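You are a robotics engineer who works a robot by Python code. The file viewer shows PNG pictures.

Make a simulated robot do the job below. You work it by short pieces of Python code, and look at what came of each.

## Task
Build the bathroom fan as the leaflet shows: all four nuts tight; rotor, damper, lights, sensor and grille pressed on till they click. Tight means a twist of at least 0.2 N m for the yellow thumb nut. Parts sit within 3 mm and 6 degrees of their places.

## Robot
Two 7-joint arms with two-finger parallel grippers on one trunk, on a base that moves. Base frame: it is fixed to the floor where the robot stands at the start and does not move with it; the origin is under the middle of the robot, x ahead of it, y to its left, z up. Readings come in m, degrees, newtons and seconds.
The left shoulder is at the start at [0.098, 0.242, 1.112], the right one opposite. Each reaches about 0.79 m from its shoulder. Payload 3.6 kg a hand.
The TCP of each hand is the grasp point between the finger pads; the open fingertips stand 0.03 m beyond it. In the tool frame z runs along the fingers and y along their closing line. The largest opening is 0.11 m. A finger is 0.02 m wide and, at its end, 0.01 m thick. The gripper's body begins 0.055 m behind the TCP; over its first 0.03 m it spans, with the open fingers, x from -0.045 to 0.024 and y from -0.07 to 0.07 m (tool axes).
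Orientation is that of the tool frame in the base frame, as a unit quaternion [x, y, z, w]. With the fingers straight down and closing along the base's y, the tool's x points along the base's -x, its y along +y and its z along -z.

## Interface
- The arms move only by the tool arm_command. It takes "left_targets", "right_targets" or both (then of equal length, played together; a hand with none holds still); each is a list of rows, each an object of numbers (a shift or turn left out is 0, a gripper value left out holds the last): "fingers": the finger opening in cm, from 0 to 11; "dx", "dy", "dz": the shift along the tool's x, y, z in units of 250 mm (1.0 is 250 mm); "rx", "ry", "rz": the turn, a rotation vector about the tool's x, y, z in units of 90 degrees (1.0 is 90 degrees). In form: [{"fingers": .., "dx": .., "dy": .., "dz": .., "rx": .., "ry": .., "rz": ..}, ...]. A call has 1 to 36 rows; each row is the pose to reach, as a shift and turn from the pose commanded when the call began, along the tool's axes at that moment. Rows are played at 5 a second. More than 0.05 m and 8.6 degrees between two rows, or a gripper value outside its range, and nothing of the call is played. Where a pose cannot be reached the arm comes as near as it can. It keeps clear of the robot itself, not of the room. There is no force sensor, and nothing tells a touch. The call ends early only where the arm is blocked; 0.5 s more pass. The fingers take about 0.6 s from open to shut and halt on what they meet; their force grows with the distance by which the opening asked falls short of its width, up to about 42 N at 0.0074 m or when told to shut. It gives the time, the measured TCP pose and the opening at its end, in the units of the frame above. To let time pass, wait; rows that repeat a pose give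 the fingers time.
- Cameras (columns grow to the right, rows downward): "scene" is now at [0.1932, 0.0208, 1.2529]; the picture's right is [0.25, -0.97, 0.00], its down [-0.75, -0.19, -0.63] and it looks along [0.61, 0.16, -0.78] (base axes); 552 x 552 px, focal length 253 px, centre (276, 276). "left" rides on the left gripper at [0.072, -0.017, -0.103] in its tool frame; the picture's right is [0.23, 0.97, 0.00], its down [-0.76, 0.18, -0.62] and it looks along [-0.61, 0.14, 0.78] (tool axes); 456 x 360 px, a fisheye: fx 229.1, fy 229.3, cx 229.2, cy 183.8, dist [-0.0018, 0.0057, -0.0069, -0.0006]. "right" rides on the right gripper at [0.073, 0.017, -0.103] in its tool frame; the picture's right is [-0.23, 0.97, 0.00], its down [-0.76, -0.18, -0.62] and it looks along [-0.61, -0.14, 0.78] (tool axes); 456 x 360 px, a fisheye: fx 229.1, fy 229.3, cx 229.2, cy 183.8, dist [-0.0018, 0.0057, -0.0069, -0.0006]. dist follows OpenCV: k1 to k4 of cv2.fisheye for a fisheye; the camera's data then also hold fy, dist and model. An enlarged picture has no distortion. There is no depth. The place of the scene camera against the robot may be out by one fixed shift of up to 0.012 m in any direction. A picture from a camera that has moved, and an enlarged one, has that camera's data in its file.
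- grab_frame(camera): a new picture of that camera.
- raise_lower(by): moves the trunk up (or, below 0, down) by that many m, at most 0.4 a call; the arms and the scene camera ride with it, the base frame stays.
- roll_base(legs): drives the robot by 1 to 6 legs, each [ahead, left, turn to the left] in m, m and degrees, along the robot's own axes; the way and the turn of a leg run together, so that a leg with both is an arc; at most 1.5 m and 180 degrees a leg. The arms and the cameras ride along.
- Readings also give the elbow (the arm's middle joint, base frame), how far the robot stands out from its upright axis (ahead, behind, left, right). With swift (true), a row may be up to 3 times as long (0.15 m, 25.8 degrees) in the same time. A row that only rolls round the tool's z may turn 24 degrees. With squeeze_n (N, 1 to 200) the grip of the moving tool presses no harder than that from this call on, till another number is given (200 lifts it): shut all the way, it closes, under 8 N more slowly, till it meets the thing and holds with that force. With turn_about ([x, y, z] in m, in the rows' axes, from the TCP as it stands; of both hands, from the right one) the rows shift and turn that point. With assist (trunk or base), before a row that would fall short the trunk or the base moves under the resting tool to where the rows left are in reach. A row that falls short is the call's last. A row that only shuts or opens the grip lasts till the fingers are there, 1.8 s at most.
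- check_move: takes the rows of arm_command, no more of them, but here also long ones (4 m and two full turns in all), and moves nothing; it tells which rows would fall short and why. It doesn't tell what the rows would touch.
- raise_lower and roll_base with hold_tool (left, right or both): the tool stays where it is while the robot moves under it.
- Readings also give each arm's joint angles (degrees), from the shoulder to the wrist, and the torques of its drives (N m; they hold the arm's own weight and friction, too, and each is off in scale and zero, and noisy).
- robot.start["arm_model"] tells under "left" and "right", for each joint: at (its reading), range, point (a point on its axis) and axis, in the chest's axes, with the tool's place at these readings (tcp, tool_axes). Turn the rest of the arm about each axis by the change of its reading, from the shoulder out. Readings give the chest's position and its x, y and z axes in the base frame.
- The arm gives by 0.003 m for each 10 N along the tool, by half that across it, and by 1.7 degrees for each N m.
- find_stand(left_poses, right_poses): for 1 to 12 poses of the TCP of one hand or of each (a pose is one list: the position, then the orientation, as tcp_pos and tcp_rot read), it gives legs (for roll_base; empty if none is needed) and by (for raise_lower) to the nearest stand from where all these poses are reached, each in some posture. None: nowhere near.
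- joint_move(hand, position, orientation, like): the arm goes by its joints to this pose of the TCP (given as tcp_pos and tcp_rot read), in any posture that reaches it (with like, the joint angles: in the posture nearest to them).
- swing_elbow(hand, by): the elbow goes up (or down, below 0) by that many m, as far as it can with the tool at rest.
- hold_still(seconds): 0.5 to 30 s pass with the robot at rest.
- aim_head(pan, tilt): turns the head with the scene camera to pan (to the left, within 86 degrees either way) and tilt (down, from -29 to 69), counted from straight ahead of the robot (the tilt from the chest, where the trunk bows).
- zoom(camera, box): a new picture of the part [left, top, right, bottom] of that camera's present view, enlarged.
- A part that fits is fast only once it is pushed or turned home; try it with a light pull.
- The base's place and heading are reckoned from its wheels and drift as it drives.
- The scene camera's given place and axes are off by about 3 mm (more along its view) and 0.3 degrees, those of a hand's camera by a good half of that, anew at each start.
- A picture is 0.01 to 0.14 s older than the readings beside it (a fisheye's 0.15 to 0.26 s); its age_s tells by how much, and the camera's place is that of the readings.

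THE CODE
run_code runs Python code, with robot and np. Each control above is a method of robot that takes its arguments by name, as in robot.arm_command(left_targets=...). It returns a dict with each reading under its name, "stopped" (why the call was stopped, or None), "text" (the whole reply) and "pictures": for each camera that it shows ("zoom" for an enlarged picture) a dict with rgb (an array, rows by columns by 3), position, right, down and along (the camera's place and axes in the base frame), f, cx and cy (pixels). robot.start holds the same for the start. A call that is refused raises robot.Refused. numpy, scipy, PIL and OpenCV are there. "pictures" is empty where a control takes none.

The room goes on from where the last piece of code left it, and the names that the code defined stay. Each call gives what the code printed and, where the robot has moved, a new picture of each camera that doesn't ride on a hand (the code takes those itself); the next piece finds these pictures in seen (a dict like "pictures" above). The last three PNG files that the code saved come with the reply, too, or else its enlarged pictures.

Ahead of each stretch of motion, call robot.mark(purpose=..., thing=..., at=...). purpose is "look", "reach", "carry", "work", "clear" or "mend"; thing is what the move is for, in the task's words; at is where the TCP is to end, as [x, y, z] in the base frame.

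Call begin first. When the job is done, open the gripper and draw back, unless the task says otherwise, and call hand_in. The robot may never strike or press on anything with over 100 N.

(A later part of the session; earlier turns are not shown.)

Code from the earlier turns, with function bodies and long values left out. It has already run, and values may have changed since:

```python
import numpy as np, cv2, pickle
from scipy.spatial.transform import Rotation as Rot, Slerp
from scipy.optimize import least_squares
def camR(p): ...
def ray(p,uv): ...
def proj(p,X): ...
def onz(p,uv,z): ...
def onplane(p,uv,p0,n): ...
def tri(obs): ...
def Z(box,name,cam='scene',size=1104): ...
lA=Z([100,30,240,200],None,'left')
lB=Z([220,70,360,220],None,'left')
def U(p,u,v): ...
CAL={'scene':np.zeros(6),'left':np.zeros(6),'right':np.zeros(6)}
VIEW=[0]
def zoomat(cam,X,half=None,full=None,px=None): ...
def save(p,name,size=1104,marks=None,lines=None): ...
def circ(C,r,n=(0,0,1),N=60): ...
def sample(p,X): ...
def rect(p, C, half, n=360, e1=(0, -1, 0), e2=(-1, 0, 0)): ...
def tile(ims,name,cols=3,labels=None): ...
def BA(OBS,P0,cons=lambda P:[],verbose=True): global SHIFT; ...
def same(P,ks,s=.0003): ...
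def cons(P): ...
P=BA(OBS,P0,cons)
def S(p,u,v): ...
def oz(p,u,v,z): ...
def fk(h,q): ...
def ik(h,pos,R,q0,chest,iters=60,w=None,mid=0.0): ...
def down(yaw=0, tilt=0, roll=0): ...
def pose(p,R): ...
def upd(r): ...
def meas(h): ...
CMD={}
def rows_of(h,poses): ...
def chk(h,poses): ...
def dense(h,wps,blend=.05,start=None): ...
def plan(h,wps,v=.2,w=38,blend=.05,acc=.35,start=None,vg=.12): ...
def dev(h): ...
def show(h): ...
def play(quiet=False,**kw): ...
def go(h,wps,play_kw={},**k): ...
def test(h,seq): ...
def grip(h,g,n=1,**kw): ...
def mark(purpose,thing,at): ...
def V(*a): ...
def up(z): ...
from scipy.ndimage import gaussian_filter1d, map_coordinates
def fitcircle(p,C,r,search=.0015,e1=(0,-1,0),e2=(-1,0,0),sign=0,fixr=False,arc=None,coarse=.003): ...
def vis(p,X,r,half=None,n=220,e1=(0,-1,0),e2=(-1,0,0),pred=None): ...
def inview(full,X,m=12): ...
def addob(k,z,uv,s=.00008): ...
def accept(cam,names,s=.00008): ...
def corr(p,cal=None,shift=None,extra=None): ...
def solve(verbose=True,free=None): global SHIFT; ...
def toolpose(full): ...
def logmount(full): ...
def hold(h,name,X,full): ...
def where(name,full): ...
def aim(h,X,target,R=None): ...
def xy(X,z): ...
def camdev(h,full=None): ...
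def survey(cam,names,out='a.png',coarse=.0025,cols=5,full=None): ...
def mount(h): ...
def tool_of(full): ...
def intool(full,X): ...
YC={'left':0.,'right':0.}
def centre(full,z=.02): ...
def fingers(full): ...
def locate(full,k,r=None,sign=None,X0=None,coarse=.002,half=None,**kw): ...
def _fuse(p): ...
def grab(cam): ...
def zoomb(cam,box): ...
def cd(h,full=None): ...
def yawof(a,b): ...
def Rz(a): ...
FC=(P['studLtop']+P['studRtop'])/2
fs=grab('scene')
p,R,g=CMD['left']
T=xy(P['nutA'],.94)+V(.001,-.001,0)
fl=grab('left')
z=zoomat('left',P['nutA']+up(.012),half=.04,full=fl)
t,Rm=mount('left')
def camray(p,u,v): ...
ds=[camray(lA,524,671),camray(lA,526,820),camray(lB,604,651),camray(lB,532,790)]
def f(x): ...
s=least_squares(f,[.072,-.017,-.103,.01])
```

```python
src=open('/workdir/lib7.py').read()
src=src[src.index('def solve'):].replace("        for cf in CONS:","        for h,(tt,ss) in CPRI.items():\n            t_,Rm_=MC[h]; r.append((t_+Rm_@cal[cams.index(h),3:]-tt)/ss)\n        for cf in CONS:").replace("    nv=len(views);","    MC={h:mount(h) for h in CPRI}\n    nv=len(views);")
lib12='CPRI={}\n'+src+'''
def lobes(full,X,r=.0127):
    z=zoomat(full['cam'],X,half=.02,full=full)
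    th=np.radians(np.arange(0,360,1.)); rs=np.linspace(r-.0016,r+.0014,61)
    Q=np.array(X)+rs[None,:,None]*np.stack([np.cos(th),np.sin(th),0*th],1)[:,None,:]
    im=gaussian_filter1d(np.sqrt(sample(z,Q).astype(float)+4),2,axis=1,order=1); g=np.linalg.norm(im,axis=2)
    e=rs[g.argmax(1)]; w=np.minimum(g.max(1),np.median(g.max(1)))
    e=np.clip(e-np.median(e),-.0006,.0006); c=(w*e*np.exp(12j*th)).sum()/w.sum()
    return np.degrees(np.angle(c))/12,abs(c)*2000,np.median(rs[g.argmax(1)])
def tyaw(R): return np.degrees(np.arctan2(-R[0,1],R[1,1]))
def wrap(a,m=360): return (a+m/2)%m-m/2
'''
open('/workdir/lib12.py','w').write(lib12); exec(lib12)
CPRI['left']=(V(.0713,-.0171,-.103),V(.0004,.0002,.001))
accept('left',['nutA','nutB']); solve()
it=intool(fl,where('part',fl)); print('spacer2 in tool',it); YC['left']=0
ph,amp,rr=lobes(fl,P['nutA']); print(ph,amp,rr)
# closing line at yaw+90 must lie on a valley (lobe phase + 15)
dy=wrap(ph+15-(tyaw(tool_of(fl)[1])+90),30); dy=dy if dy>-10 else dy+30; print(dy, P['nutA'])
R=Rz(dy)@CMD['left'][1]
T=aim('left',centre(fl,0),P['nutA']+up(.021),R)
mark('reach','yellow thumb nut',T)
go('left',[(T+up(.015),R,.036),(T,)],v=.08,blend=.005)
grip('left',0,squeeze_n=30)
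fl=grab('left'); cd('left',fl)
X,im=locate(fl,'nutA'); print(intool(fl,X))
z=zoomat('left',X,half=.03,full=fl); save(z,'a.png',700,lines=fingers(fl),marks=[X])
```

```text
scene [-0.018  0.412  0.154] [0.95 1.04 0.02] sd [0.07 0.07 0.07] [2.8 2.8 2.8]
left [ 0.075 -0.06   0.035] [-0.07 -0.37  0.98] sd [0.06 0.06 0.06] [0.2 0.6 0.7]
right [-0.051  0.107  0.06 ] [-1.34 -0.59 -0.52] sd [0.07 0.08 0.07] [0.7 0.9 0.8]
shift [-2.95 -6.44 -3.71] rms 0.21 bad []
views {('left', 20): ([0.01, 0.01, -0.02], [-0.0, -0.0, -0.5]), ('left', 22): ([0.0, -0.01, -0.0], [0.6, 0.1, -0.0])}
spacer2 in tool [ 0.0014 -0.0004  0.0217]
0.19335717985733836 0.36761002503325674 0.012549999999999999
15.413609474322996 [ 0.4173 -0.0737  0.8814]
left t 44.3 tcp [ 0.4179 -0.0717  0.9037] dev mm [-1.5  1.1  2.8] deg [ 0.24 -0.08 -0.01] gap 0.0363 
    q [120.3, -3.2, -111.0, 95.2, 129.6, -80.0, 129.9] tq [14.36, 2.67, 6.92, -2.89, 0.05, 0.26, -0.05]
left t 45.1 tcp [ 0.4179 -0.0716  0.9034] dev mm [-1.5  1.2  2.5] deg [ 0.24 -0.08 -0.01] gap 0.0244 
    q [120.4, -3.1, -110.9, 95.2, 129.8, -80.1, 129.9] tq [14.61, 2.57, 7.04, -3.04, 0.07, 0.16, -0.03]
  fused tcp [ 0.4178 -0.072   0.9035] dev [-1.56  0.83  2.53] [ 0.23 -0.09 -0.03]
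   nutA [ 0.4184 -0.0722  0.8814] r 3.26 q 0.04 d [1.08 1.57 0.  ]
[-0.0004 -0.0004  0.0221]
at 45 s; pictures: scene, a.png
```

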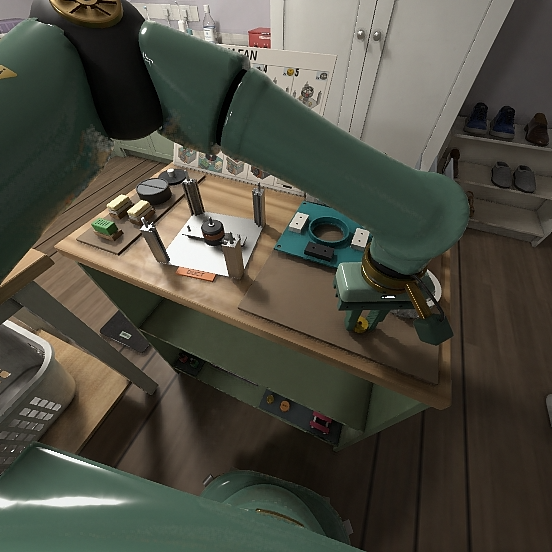

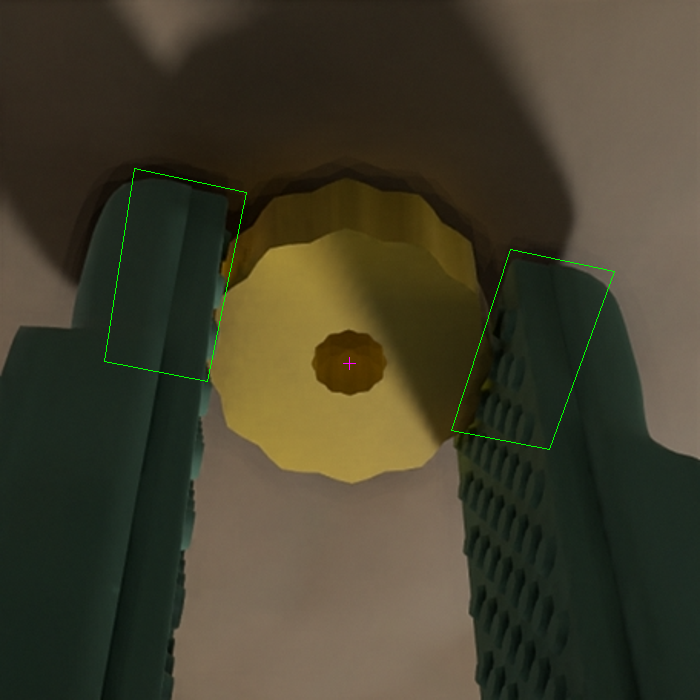

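```python
YC['left']=-.0003
hold('left','part',X,fl)
R=Rz(75-tyaw(CMD['left'][1]))@CMD['left'][1]
T=aim('left',X,xy(P['studLtop'],.939),R)
mark('carry','yellow thumb nut',T)
p=CMD['left'][0]
s=plan('left',[(xy(p,.96),),(V(.45,.02,1.05),Rz(5)@CMD['left'][1]),(xy(T,1.05),R),(T,)],blend=.06)
print(test('left',s)); r=play(left=s); print([l for l in r['text'].split('\n') if 'allow' in l])
fl=grab('left'); cd('left',fl)
Xh=where('part',fl); print(Xh)
z=zoomat('left',Xh-up(.02),half=.035,full=fl)
save(z,'a.png',700,marks=[Xh,P['studLtop']])
survey('left',['studLtop','studRtop','FL'],'b.png')
```

```text
every row is in reach
left t 49.0 tcp [0.5597 0.3    0.9607] dev mm [-2.   0.5  2.1] deg [-0.07  0.09 -0.11] gap 0.0243 
    q [128.0, 46.0, -121.3, 89.6, 135.9, -93.6, 139.9] tq [15.93, -1.92, 7.01, -3.08, 0.08, 0.22, -0.03]
["left joints allow a turn about the tool's z of: [350.0, -40.0]"]
  fused tcp [0.5601 0.2993 0.9598] dev [-1.53 -0.25  1.22] [-0.08  0.08 -0.07]
[0.5606 0.2994 0.9376]
l studLtop r2.00 q0.01 [0.08 0.02]
l FL r2.00 q0.01 [-0.58  0.57]
at 49 s; pictures: scene, a.png, b.png
```

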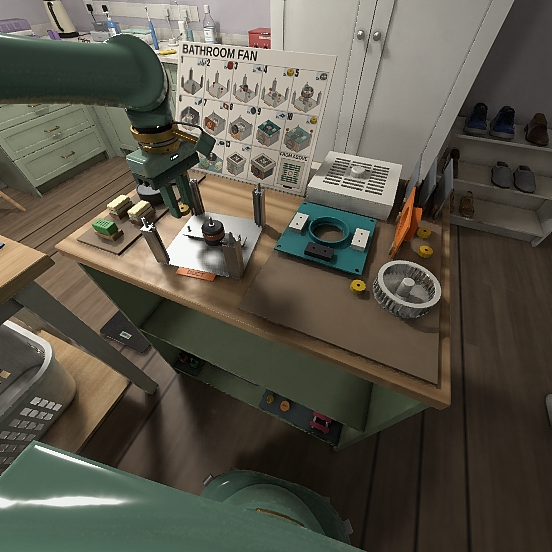

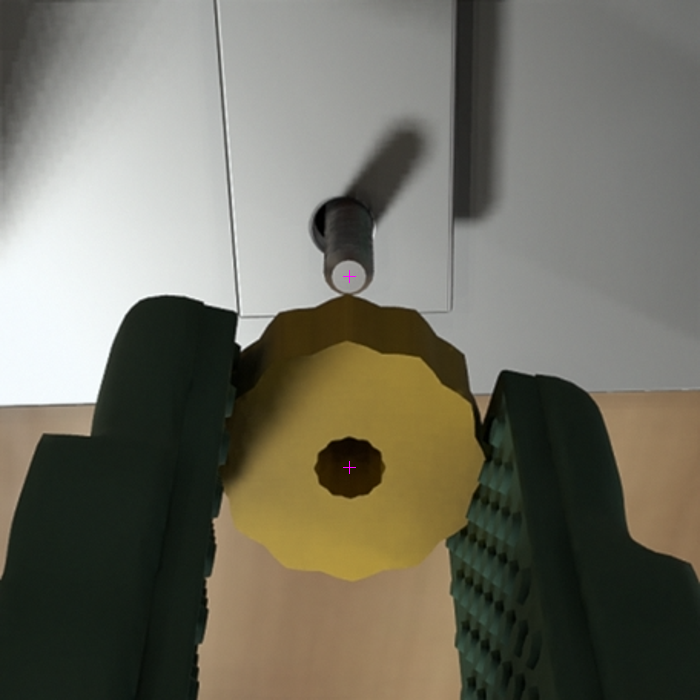

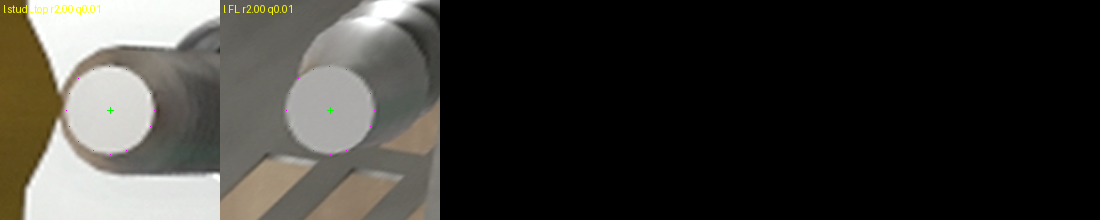

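```python
accept('left',['studLtop','FL']); solve(False)
Xh=where('part',fl); fs=grab('scene')
Y,i1=locate(fs,'nutA',X0=Xh); SS,i2=locate(fs,'studLtop',coarse=.001)
Xt,e=tri([(corr(fl),proj(corr(fl),Xh)),(corr(fs),proj(corr(fs),Y))]); print('held',Xh,'tri',Xt,e,'stud',P['studLtop'])
tile([i1,i2],'b.png',2)
if np.linalg.norm(Xt-Xh)<.0015: Xh=(Xh+Xt)/2
T=aim('left',Xh,P['studLtop']+up(.014-.004)); print(T-CMD['left'][0])
mark('carry','yellow thumb nut',T)
go('left',[(T+up(.012),),(T,)],v=.04,blend=.005)
fl=grab('left'); cd('left',fl)
Xh=where('part',fl); print(Xh)
z=zoomat('left',Xh,half=.025,full=fl); save(z,'a.png',600,marks=[Xh,P['studLtop']])
fs=grab('scene'); z=zoomat('scene',P['studLtop'],half=.03,full=fs); save(z,'c.png',600,marks=[Xh,P['studLtop']])
```

```text
nutA [0.5621 0.2998 0.937 ] r 3.17 q 0.04 d [1.46 0.09 0.  ]
   studLtop [0.5606 0.299  0.8943] r 2.00 q 0.03 d [-0.09  0.05  0.  ]
held [0.5607 0.2997 0.937 ] tri [0.5607 0.2988 0.9383] [0.00013955854999981917, 0.00013955854999990128] stud [0.5607 0.2989 0.8943]
[ 0.     -0.0007 -0.0327]
left t 50.2 tcp [0.5597 0.3003 0.9297] dev mm [-2.   1.5  3.9] deg [-0.11 -0.23 -0.11] gap 0.0243 
    q [124.4, 46.2, -121.3, 90.2, 131.6, -89.5, 139.2] tq [13.49, -1.54, 6.15, -2.17, 0.15, 0.32, -0.05]
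  fused tcp [0.5603 0.2996 0.9299] dev [-1.39  0.87  4.08] [-0.07 -0.23 -0.01]
[0.561  0.2999 0.9078]
at 50 s; pictures: scene, b.png, a.png, c.png
```

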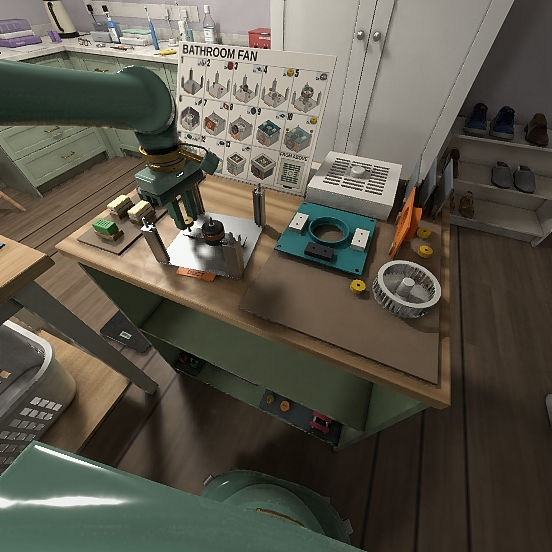

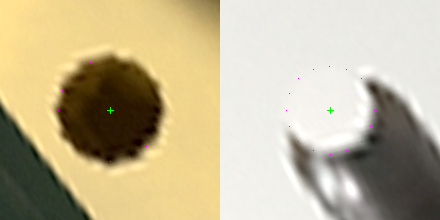

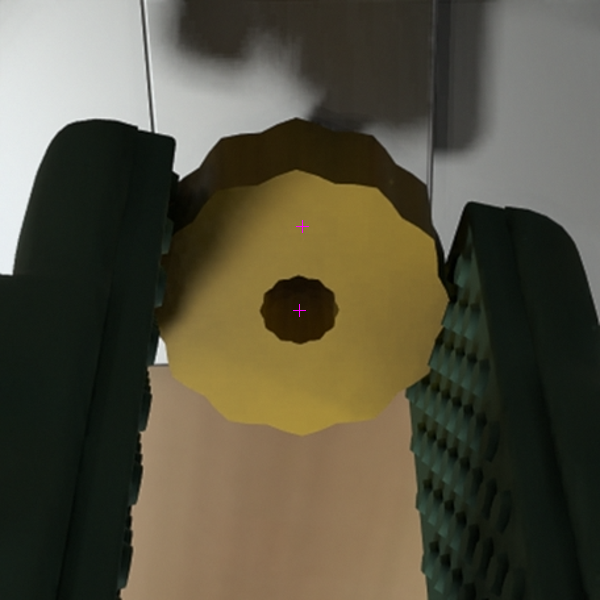

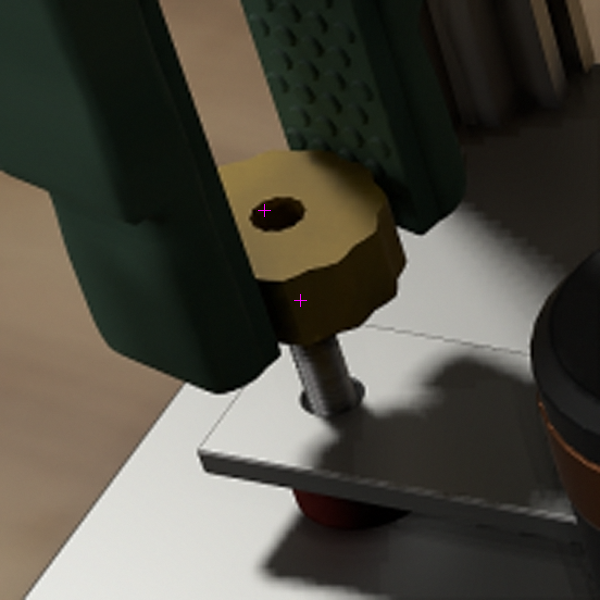

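```python
lib13='''
def rollang(a,step=22.):
    n=max(2,int(np.ceil(abs(a)/step+1)))
    w=np.ones(n); w[0]=w[-1]=.5
    return np.cumsum(w)/w.sum()*a
def roll(h,a,g=None,step=22.,pre=[],post=[],quiet=False,**kw):
    # clockwise from above is positive; pre/post: finger openings at the start and end pose
    p,R,g0=CMD[h]; g=g0 if g is None else g
    rows=[dict(rz=0.,fingers=x*100) for x in pre]+[dict(rz=float(t/90),fingers=g*100) for t in rollang(a,step)]+[dict(rz=a/90,fingers=x*100) for x in post]
    r=robot.arm_command(**{h+'_targets':rows},**kw); upd(r); VIEW[0]+=1
    if r['stopped'] or 'short' in r['text']:
        print('STOPPED',r['text']); raise RuntimeError('stopped')
    CMD[h]=(p,R@Rz(a),post[-1] if post else g)
    if not quiet: show(h)
    return r
'''
open('/workdir/lib13.py','w').write(lib13); exec(lib13)
print(robot.check_move(left_targets=[dict(rz=float(t/90)) for t in rollang(300)])['text'])
mark('work','yellow thumb nut',CMD['left'][0])
r=roll('left',300,step=20); print([l for l in r['text'].split('\n') if 'allow' in l])
fl=grab('left'); cd('left',fl)
Xh=where('part',fl); print(Xh)
z=zoomat('left',Xh,half=.025,full=fl); save(z,'a.png',600,marks=[Xh,P['studLtop']])
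fs=grab('scene'); z=zoomat('scene',P['studLtop'],half=.03,full=fs); save(z,'c.png',600,marks=[Xh,P['studLtop']])
```

```text
every row is in reach
left t 53.8 tcp [0.5604 0.3007 0.9256] dev mm [-1.3  1.9 -0.2] deg [-0.17  0.19 -0.03] gap 0.0242 
    q [88.5, 48.1, -68.5, 89.7, 125.0, -125.7, -141.8] tq [15.34, 1.7, 7.91, -0.79, -0.19, 0.18, -0.07]
["left joints allow a turn about the tool's z of: [50.0, -340.0]"]
  fused tcp [0.5615 0.2997 0.926 ] dev [-0.23  0.95  0.18] [-0.13  0.17 -0.05]
[0.5615 0.3002 0.9039]
at 54 s; pictures: scene, a.png, c.png
```

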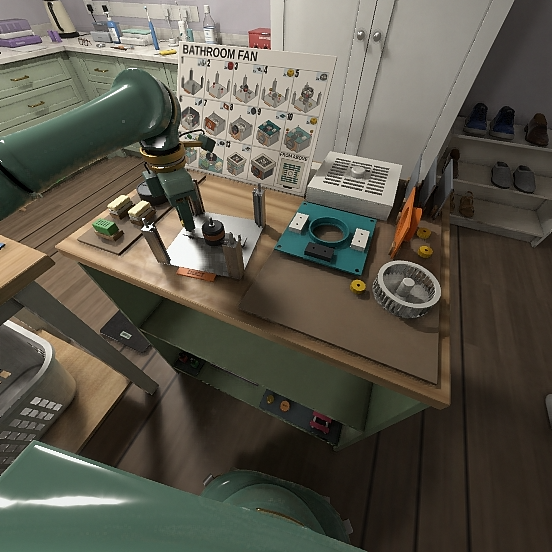

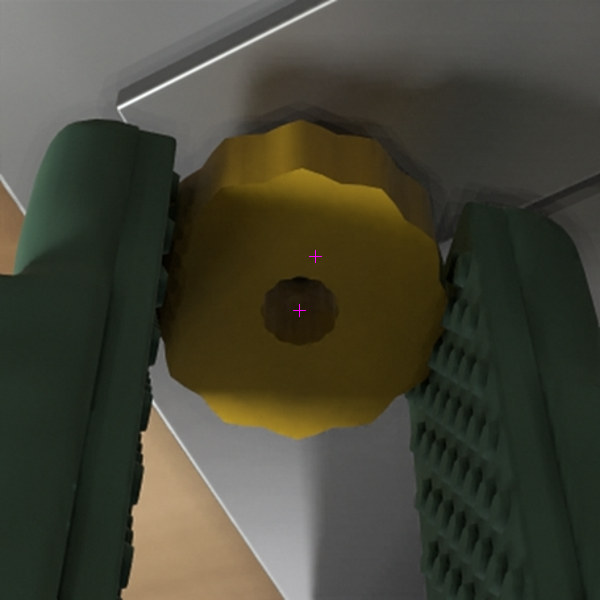

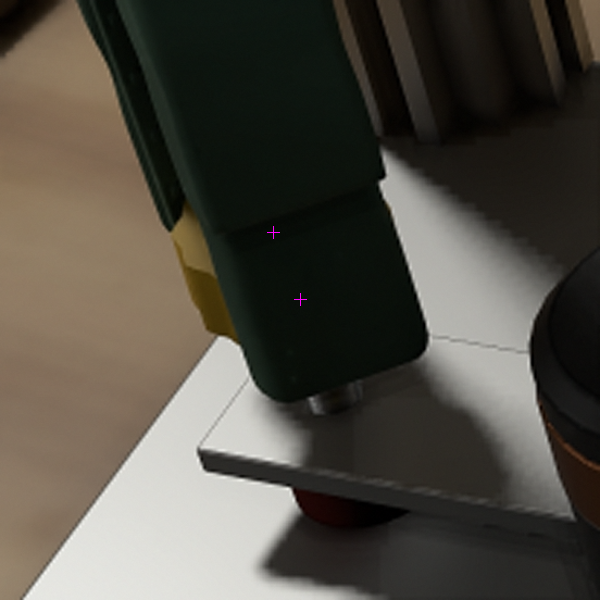

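```python
mark('work','yellow thumb nut',CMD['left'][0])
r=roll('left',-300,g=.033,pre=[.033],step=23)
fl=grab('left'); cd('left',fl); fs=grab('scene')
def onaxis(full,X,A):
    o=corr(full)['position']; d=np.array(X)-o; t=((A[:2]-o[:2])@d[:2])/(d[:2]@d[:2]); Q=o+t*d
    return Q[2],np.linalg.norm(Q[:2]-A[:2])*1000
Y,i1=locate(fs,'nutA',X0=xy(P['studLtop'],.903),coarse=.003); print(onaxis(fs,Y,P['studLtop']))
X,i2=locate(fl,'nutA',X0=xy(P['studLtop'],.903),coarse=.003); print(intool(fl,X),lobes(fl,X),tyaw(tool_of(fl)[1]))
z=zoomat('scene',P['studLtop'],half=.03,full=fs); save(z,'c.png',600,marks=[Y,P['studLtop']])
```

```text
left t 57.7 tcp [0.5609 0.3008 0.9259] dev mm [-0.8  2.   0.1] deg [ 0.32 -0.04  0.3 ] gap 0.033 
    q [124.5, 45.8, -121.9, 89.9, 131.6, -89.1, 139.3] tq [15.67, -1.31, 7.26, -2.65, 0.14, 0.14, -0.11]
  fused tcp [0.5614 0.3    0.9269] dev [-0.3   1.22  1.07] [ 0.34 -0.1   0.27]
   nutA [0.5625 0.2963 0.903 ] r 2.68 q 0.14 d [ 1.77 -2.63  0.  ]
(np.float64(0.9028666543720532), np.float64(3.166511509218632))
   nutA [0.5618 0.2959 0.903 ] r 3.07 q 0.05 d [ 1.1  -3.01  0.  ]
[ 0.004  -0.0014  0.0239] (np.float64(-2.9089665074705926), np.float64(0.3080959448114507), np.float64(0.012049999999999998)) 75.26678279184631
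at 58 s; pictures: scene, c.png
```

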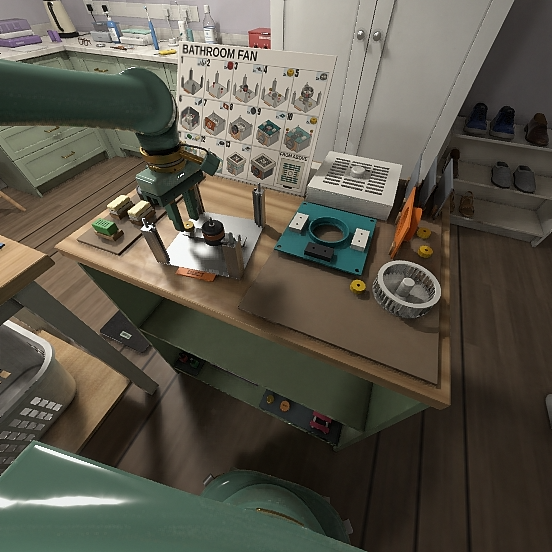

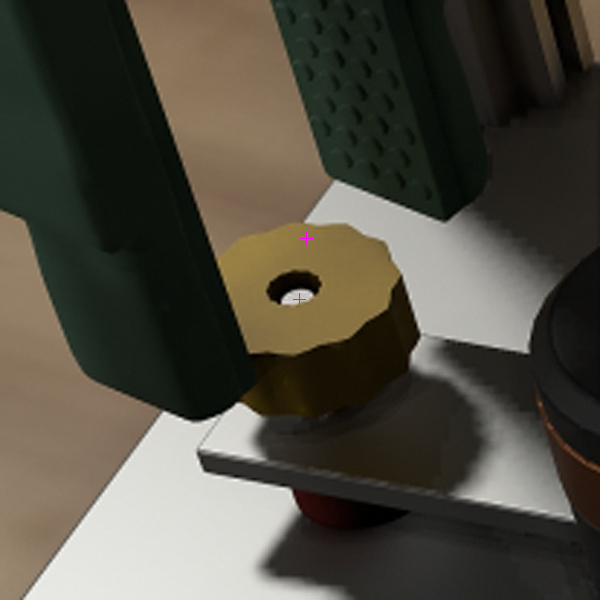

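```python
A=P['studLtop']
Y,i1=locate(fs,'nutA',X0=xy(A,.896),coarse=.002); print(onaxis(fs,Y,A))
X,i2=locate(fl,'nutA',X0=xy(A,.896),coarse=.002); print(intool(fl,X),lobes(fl,X),tyaw(tool_of(fl)[1]))
tile([i1,i2],'b.png',2)
z=zoomat('scene',xy(A,.888),half=.022,full=fs); save(z,'c.png',800,lines=[circ(xy(A,.896),.013),circ(xy(A,.884),.013),circ(xy(A,.880),.013)])
z=zoomat('left',X,half=.03,full=fl); save(z,'a.png',600,marks=[X],lines=fingers(fl))
```

```text
nutA [0.5609 0.2993 0.896 ] r 3.14 q 0.05 d [0.19 0.34 0.  ]
(np.float64(0.8962712887916696), np.float64(0.14756845724582077))
   nutA [0.5619 0.2998 0.896 ] r 3.24 q 0.06 d [1.22 0.84 0.  ]
[ 0.0002 -0.0005  0.0309] (np.float64(-2.4995923764385566), np.float64(0.32217184642708113), np.float64(0.0127)) 75.26678279184631
at 58 s; pictures: b.png, c.png, a.png
```

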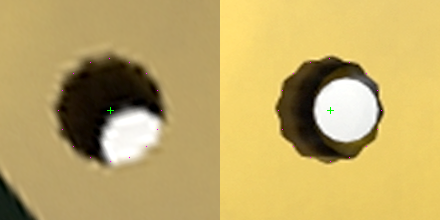

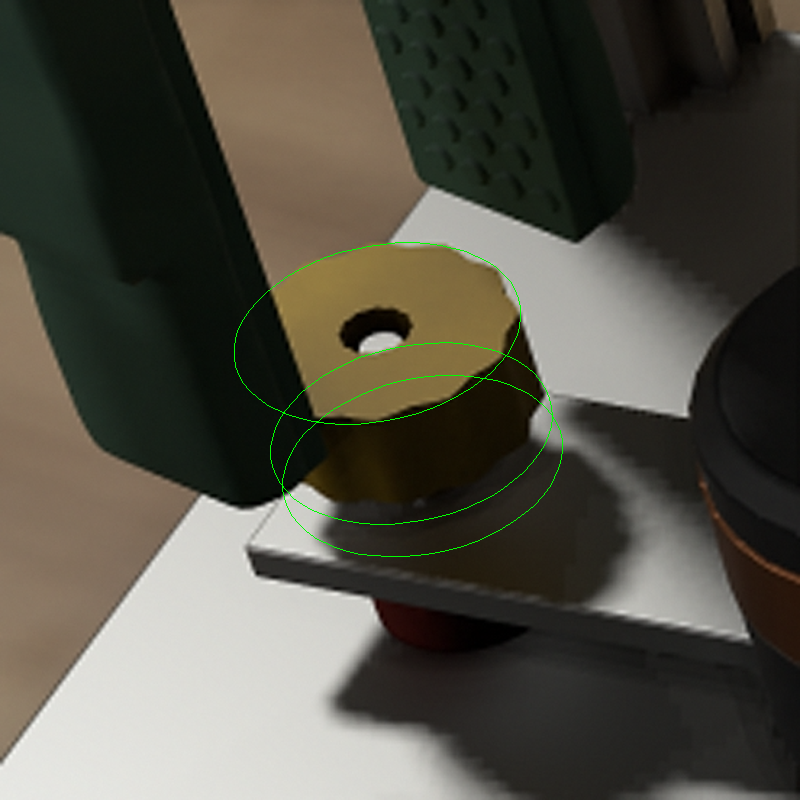

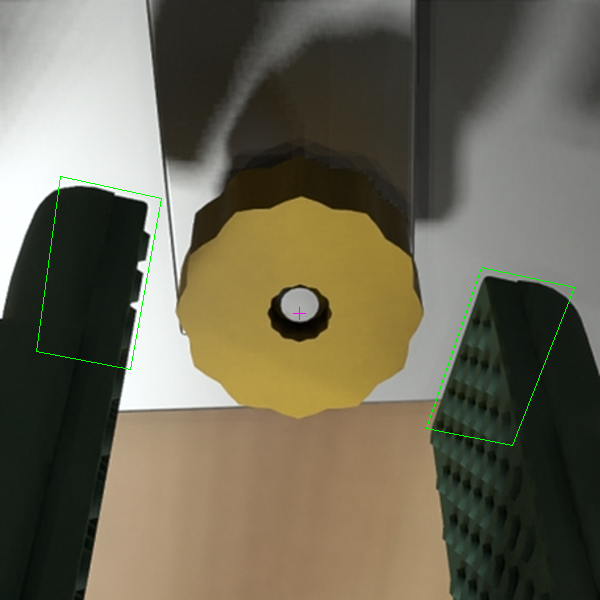

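```python
R=Rz(-2.8)@CMD['left'][1]
T=CMD['left'][0]+V(.0002,-.0002,-.0105)
mark('work','yellow thumb nut',T)
go('left',[(T,R,.031)],v=.05)
grip('left',0,squeeze_n=12)
r=roll('left',300,step=20)
fl=grab('left'); cd('left',fl)
X,i2=locate(fl,'nutA',X0=xy(A,.8955),coarse=.002); print(intool(fl,X),lobes(fl,X),tyaw(tool_of(fl)[1]))
z=zoomat('left',X,half=.025,full=fl); save(z,'a.png',600,marks=[X])
```

```text
left t 58.6 tcp [0.5601 0.2994 0.9156] dev mm [-1.8  0.8  0.3] deg [0.09 0.07 0.07] gap 0.0309 
    q [122.7, 46.0, -121.2, 90.0, 130.2, -88.2, 136.2] tq [15.5, -1.4, 7.15, -2.88, 0.07, 0.2, -0.04]
left t 59.4 tcp [0.56   0.2996 0.916 ] dev mm [-1.9  1.   0.7] deg [ 0.12  0.23 -0.18] gap 0.0247 
    q [122.7, 45.9, -121.2, 89.8, 130.5, -88.4, 136.1] tq [15.24, -1.69, 7.4, -3.24, -0.07, 0.47, -0.06]
left t 63.0 tcp [0.5607 0.2989 0.917 ] dev mm [-1.2  0.3  1.7] deg [-0.1   0.05 -0.25] gap 0.0243 
    q [88.1, 48.6, -69.5, 90.2, 123.3, -123.4, -146.0] tq [15.74, 2.2, 8.01, -1.12, -0.7, 0.04, -0.06]
  fused tcp [0.5613 0.299  0.9166] dev [-0.6   0.44  1.3 ] [-0.07 -0.02 -0.17]
   nutA [0.5616 0.2996 0.8955] r 3.25 q 0.06 d [0.89 0.63 0.  ]
[-0.0003 -0.0006  0.0211] (np.float64(3.381430190825599), np.float64(0.2400543085762436), np.float64(0.0126)) 132.03000173296383
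at 63 s; pictures: scene, a.png
```

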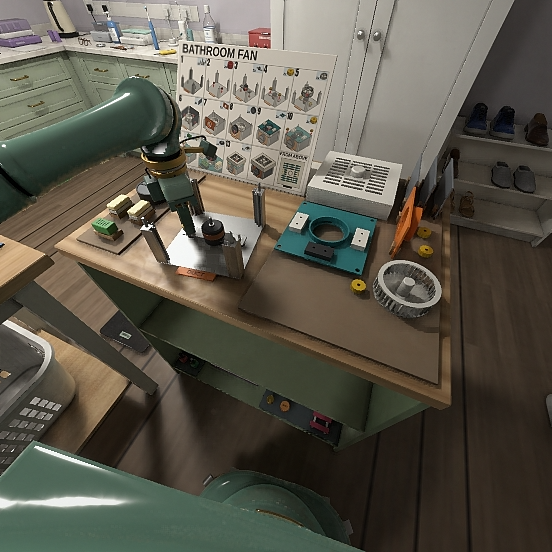

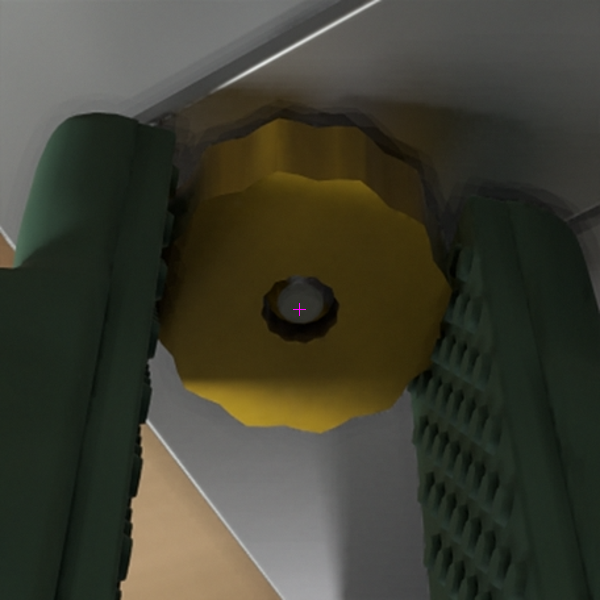

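```python
def proud(full,X):
    # height of the nut's top over the stud's tip, from the parallax in a hand picture
    Sx,im=locate(full,'studLtop',X0=X,coarse=.0012,sign=-1)
    o=corr(full)['position']; u=(X-o)[:2]; t=np.linalg.norm(u)/(o[2]-X[2]); u/=np.linalg.norm(u)
    return -((Sx-X)[:2]@u)/t*1000,im
h1,im1=proud(fl,X); print('over tip',h1)
r=roll('left',-300,g=.032,pre=[.032],step=23)
fl=grab('left'); cd('left',fl); fs=grab('scene')
Y,i1=locate(fs,'nutA',X0=xy(A,.8955),coarse=.002); print(onaxis(fs,Y,A))
X,i2=locate(fl,'nutA',X0=xy(A,.8955),coarse=.002); print(intool(fl,X),lobes(fl,X),tyaw(tool_of(fl)[1]))
h2,im2=proud(fl,X); print('over tip',h2)
tile([im1,i1,i2,im2],'b.png',4)
z=zoomat('scene',xy(A,.888),half=.022,full=fs); save(z,'c.png',600)
```

```text
studLtop [0.5621 0.2992 0.8955] r 2.00 q 0.03 d [ 0.47 -0.34  0.  ]
over tip 0.9815995834928869
left t 66.8 tcp [0.5615 0.3005 0.9156] dev mm [-0.4  1.9  0.3] deg [0.19 0.14 0.3 ] gap 0.0323 
    q [121.8, 46.2, -120.1, 89.7, 130.0, -89.1, 136.9] tq [16.0, -1.52, 7.41, -2.98, -0.02, 0.2, -0.11]
  fused tcp [0.5617 0.2995 0.9161] dev [-0.16  0.95  0.79] [0.19 0.18 0.28]
   nutA [0.5607 0.299  0.8955] r 3.17 q 0.04 d [0.02 0.02 0.  ]
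(np.float64(0.8955189122885725), np.float64(0.005477693523524243))
   nutA [0.5619 0.2991 0.8955] r 3.21 q 0.05 d [1.16 0.16 0.  ]
[ 0.0004 -0.0003  0.0206] (np.float64(4.652428392069006), np.float64(0.25748030942819405), np.float64(0.0126)) 72.47882497295996
   studLtop [0.5618 0.2985 0.8955] r 2.00 q 0.02 d [-0.04 -0.61  0.  ]
over tip 1.0328023579054246
at 67 s; pictures: scene, b.png, c.png
```

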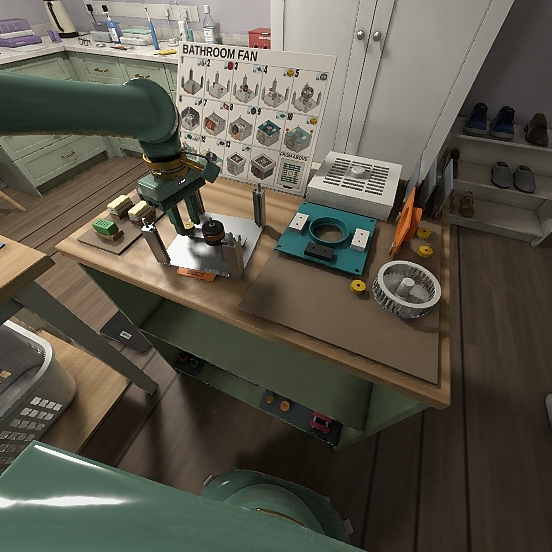

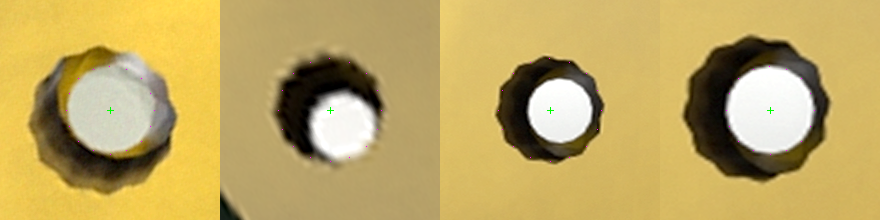

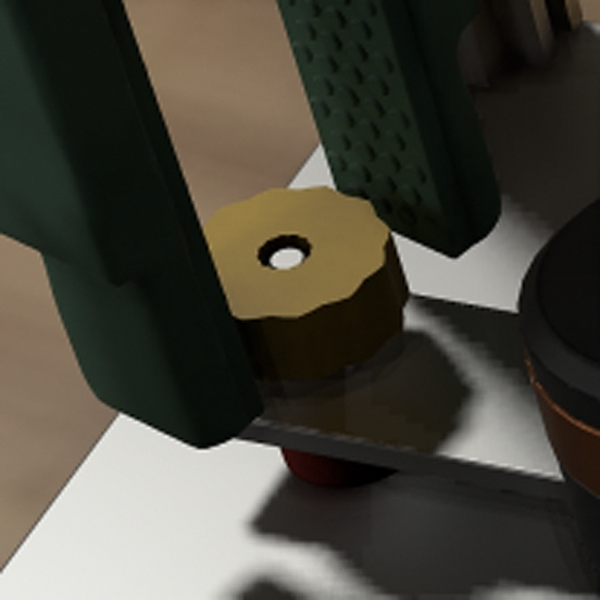

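```python
def nutinfo(A,z0,name='nutA'):
    fl=grab('left'); cd('left',fl)
    X,i2=locate(fl,name,X0=xy(A,z0),coarse=.002); ph=lobes(fl,X)[0]
    h,im=proud(fl,X); y=tyaw(tool_of(fl)[1])
    print('in tool',intool(fl,X),'phase %.1f yaw %.1f rel %.1f over tip %.2f'%(ph,y,wrap(ph+15-y-90,30),h))
    return fl,X,im
mark('work','yellow thumb nut',CMD['left'][0])
grip('left',0,squeeze_n=12,quiet=True)
r=roll('left',315,step=21)
fl,X,im=nutinfo(A,.895)
z=zoomat('left',X,half=.025,full=fl); save(z,'a.png',500,marks=[X])
```

```text
left t 71.4 tcp [0.5611 0.2984 0.9162] dev mm [-0.8 -0.2  0.9] deg [ 0.1  -0.06 -0.13] gap 0.0246 
    q [87.5, 48.3, -68.1, 90.4, 123.5, -125.0, -159.9] tq [15.91, 2.02, 8.26, -0.45, -0.21, 0.16, -0.09]
  fused tcp [0.561  0.2988 0.9166] dev [-0.94  0.22  1.22] [ 0.15 -0.01 -0.17]
   nutA [0.5614 0.2996 0.895 ] r 3.24 q 0.04 d [0.73 0.62 0.  ]
   studLtop [0.5615 0.2995 0.895 ] r 2.00 q 0.04 d [ 0.07 -0.07  0.  ]
in tool [-0.0004 -0.0007  0.0216] phase 0.1 yaw 117.0 rel -11.9 over tip 0.16
at 71 s; pictures: scene, a.png
```

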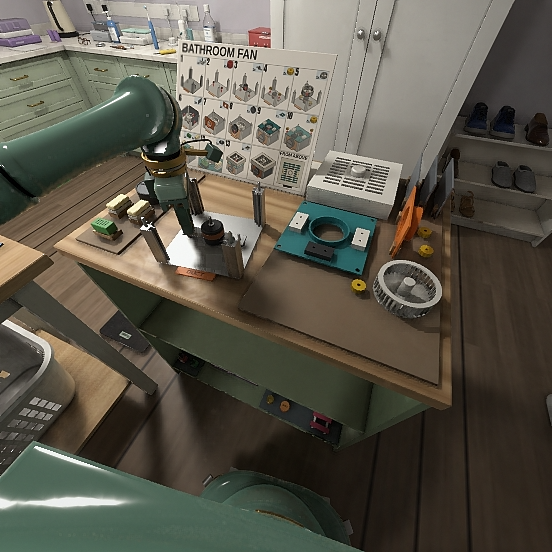

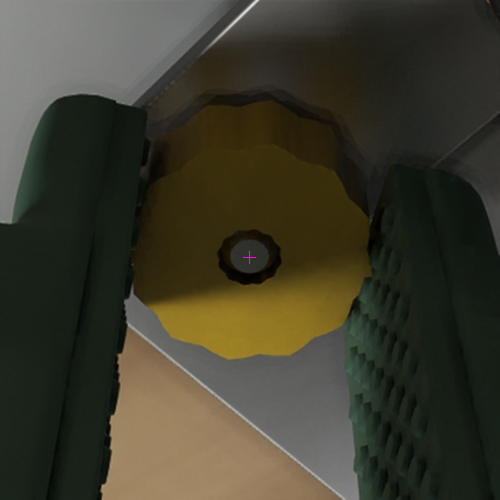

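```python
mark('work','yellow thumb nut',CMD['left'][0])
r=roll('left',-315,g=.032,pre=[.032],step=23,quiet=True)
grip('left',0,squeeze_n=12)
r=roll('left',150,step=19)
fl,X,im=nutinfo(A,.8943)
z=zoomat('left',X,half=.025,full=fl); save(z,'a.png',500,marks=[X])
```

```text
left t 76.2 tcp [0.5595 0.2997 0.9159] dev mm [-2.4  1.1  0.6] deg [ 0.32 -0.05 -0.02] gap 0.025 
    q [122.4, 46.0, -121.1, 90.0, 129.8, -88.2, 136.4] tq [16.56, -1.4, 7.79, -3.21, -0.31, 0.48, -0.07]
left t 78.5 tcp [0.5596 0.3001 0.9158] dev mm [-2.3  1.5  0.5] deg [ 0.09 -0.07 -0.18] gap 0.025 
    q [104.8, 50.0, -94.3, 90.2, 124.8, -105.8, -4.5] tq [16.48, 0.59, 8.6, -2.03, -0.42, 0.27, 0.01]
  fused tcp [0.5603 0.3003 0.9158] dev [-1.57  1.75  0.43] [ 0.07 -0.12 -0.19]
   nutA [0.5597 0.3    0.8943] r 3.21 q 0.05 d [-1.04  1.05  0.  ]
   studLtop [0.5597 0.2998 0.8943] r 2.00 q 0.07 d [ 0.06 -0.18  0.  ]
in tool [-0.0002 -0.0008  0.0215] phase -0.5 yaw -78.0 rel 2.5 over tip -0.32
at 78 s; pictures: scene, a.png
```

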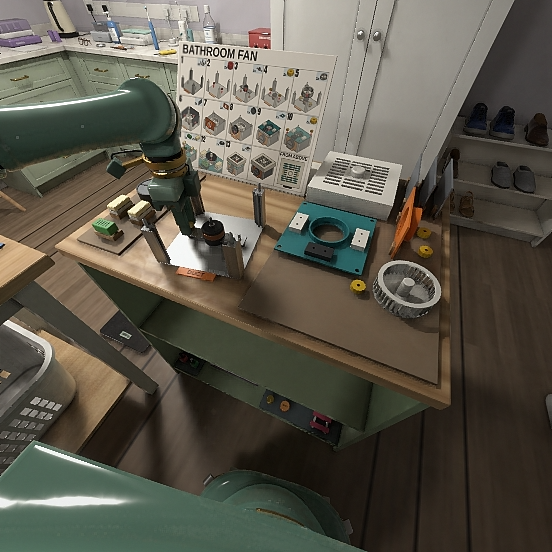

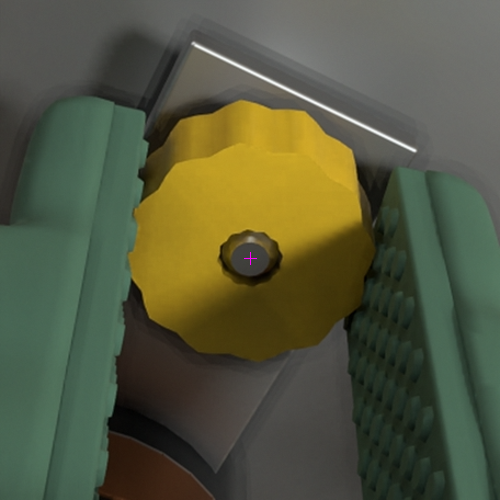

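```python
r=roll('left',150,step=19)
fl,X,im=nutinfo(A,.894)
z=zoomat('left',X,half=.025,full=fl); save(z,'a.png',500,marks=[X])
```

```text
left t 80.7 tcp [0.5597 0.2999 0.9156] dev mm [-2.2  1.3  0.3] deg [ 0.21 -0.09 -0.36] gap 0.025 
    q [88.2, 48.5, -69.8, 90.2, 123.1, -123.3, -146.1] tq [16.57, 2.24, 8.57, -0.5, -0.34, 0.15, -0.09]
  fused tcp [0.5613 0.2992 0.9158] dev [-0.64  0.62  0.43] [ 0.18 -0.03 -0.38]
   nutA [0.5617 0.2999 0.894 ] r 3.23 q 0.05 d [1.   0.96 0.  ]
   studLtop [0.5613 0.3001 0.894 ] r 2.00 q 0.06 d [-0.37  0.22  0.  ]
in tool [-0.0002 -0.0008  0.0218] phase -1.1 yaw 131.8 rel 2.1 over tip -0.72
at 81 s; pictures: scene, a.png
```

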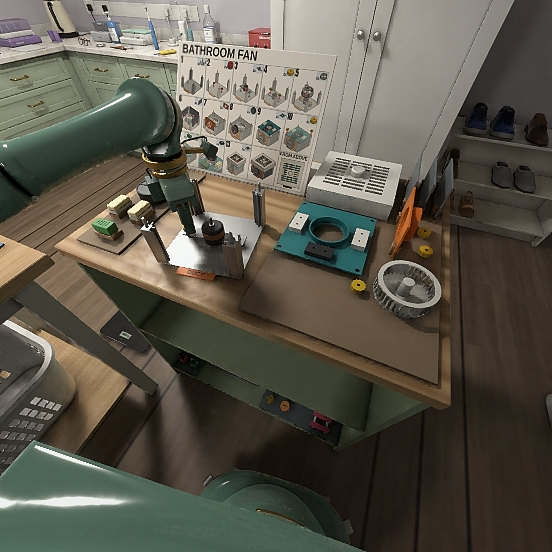

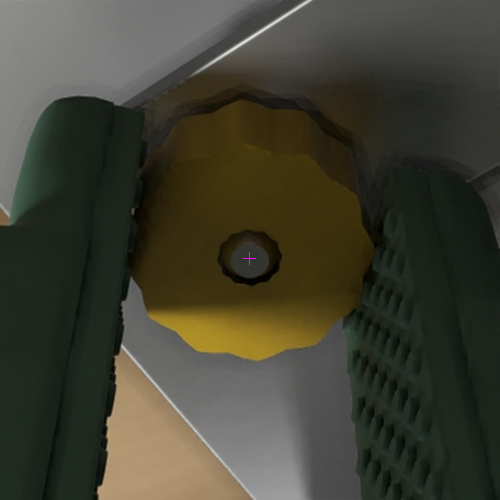

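```python
mark('work','yellow thumb nut',CMD['left'][0]-up(.001))
r=roll('left',-300,g=.032,pre=[.032],step=23,quiet=True)
fs=grab('scene')
Y,i1=locate(fs,'nutA',X0=xy(A,.8938),coarse=.002); print(onaxis(fs,Y,A))
z=zoomat('scene',xy(A,.884),half=.022,full=fs); save(z,'c.png',700,lines=[circ(xy(A,.8838),.013),circ(xy(A,.880),.013)])
p,R,g=CMD['left']
play(left=[(p-up(.0012),R,0)],squeeze_n=12)
r=roll('left',120,step=18)
fl,X,im=nutinfo(A,.8937)
z=zoomat('left',X,half=.025,full=fl); save(z,'a.png',500,marks=[X])
```

```text
nutA [0.5608 0.2992 0.8938] r 3.18 q 0.06 d [0.12 0.23 0.  ]
(np.float64(0.8939786407311807), np.float64(0.1064292835052504))
left t 85.2 tcp [0.5616 0.2992 0.9145] dev mm [-0.3  0.6  0.4] deg [ 0.03  0.16 -0.02] gap 0.0247 
    q [122.3, 46.0, -121.0, 89.8, 130.2, -88.3, 136.2] tq [15.51, -2.29, 7.64, -3.69, -0.02, 0.22, -0.06]
left t 87.4 tcp [0.5598 0.2993 0.9149] dev mm [-2.1  0.7  0.8] deg [ 0.05  0.1  -0.36] gap 0.0247 
    q [108.4, 49.7, -99.7, 90.0, 125.7, -102.4, 23.6] tq [17.12, -0.36, 8.28, -2.54, -0.24, 0.2, -0.12]
  fused tcp [0.5609 0.2999 0.9147] dev [-1.02  1.35  0.54] [ 0.04  0.12 -0.4 ]
   nutA [0.5605 0.2992 0.8937] r 3.24 q 0.06 d [-0.18  0.29  0.  ]
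   studLtop [0.5611 0.2988 0.8937] r 2.00 q 0.06 d [ 0.57 -0.4   0.  ]
in tool [-0.0003 -0.0007  0.021 ] phase 1.9 yaw -48.2 rel 5.1 over tip -1.18
at 87 s; pictures: scene, c.png, a.png
```

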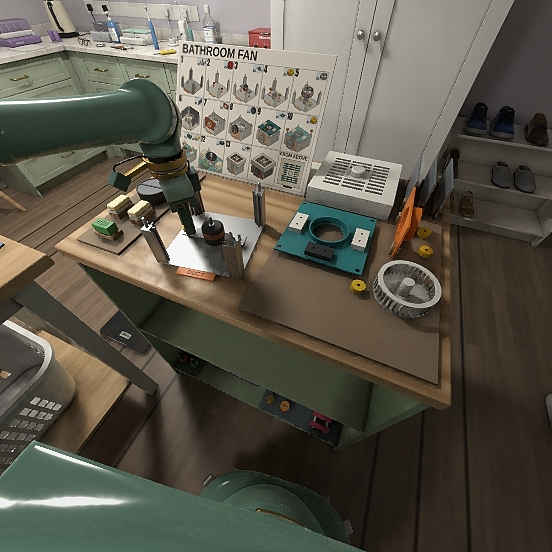

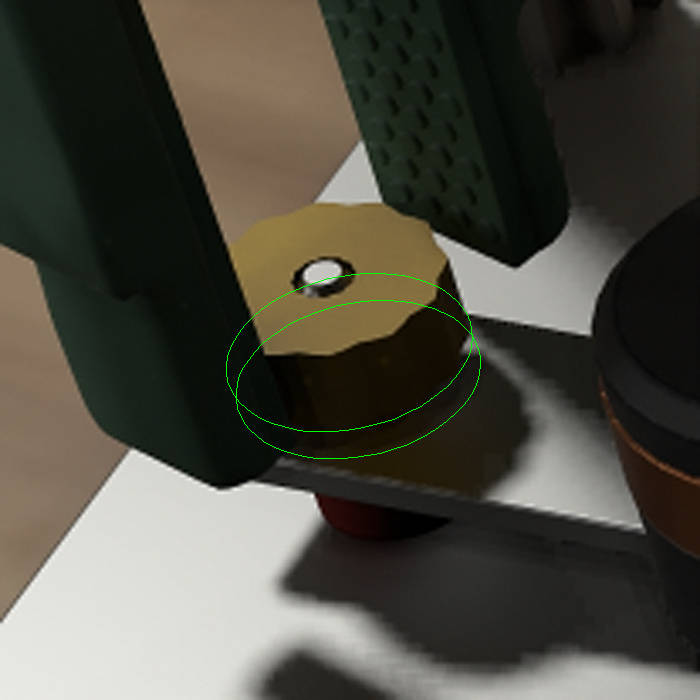

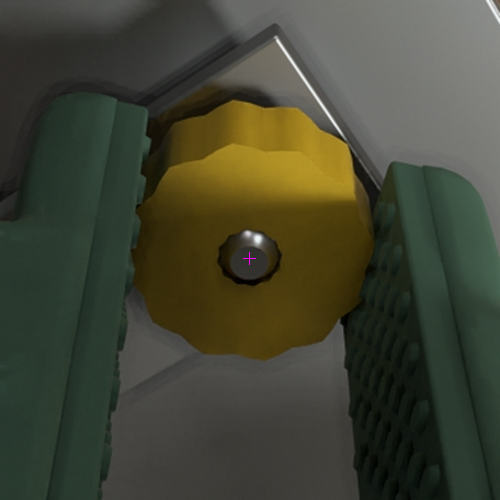

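```python
r=roll('left',180,step=19)
fl,X,im=nutinfo(A,.8933)
z=zoomat('left',X,half=.025,full=fl); save(z,'a.png',500,marks=[X])
```

```text
left t 90.0 tcp [0.56   0.2992 0.9148] dev mm [-1.9  0.6  0.7] deg [-0.01  0.26 -0.36] gap 0.0247 
    q [89.0, 48.7, -71.0, 90.0, 123.3, -122.3, -146.8] tq [16.5, 3.45, 8.47, -1.35, -0.56, -0.43, -0.12]
  fused tcp [0.5608 0.2987 0.9147] dev [-1.15  0.12  0.55] [-0.09  0.24 -0.42]
   nutA [0.5609 0.2993 0.8933] r 3.29 q 0.03 d [0.22 0.39 0.  ]
   studLtop [0.5601 0.2999 0.8933] r 2.00 q 0.04 d [-0.85  0.51  0.  ]
in tool [-0.0003 -0.0006  0.0214] phase 3.4 yaw 131.8 rel 6.6 over tip -1.66
at 90 s; pictures: scene, a.png
```

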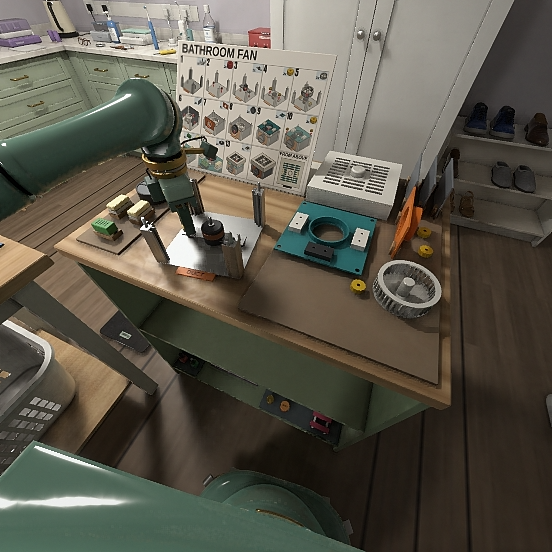

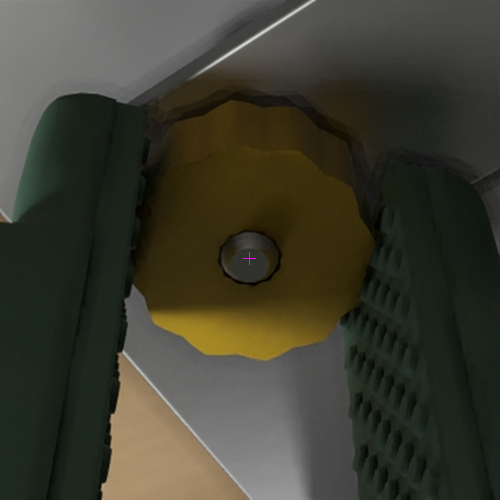

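```python
mark('work','yellow thumb nut',CMD['left'][0]-up(.001))
r=roll('left',-300,g=.032,pre=[.032],step=23,quiet=True)
fs=grab('scene'); fl=grab('left')
Y,i1=locate(fs,'nutA',X0=xy(A,.893),coarse=.002); print(onaxis(fs,Y,A))
zs=zoomat('scene',xy(A,.884)+V(0,-.055,0),half=.085,full=fs); save(zs,'c.png',1104)
zl=zoomat('left',xy(A,.884),half=.035,full=fl); save(zl,'a.png',1104)
```

```text
nutA [0.5609 0.2991 0.893 ] r 3.25 q 0.06 d [0.17 0.11 0.  ]
(np.float64(0.8931513836194485), np.float64(0.019433091828876953))
at 94 s; pictures: scene, c.png, a.png
```

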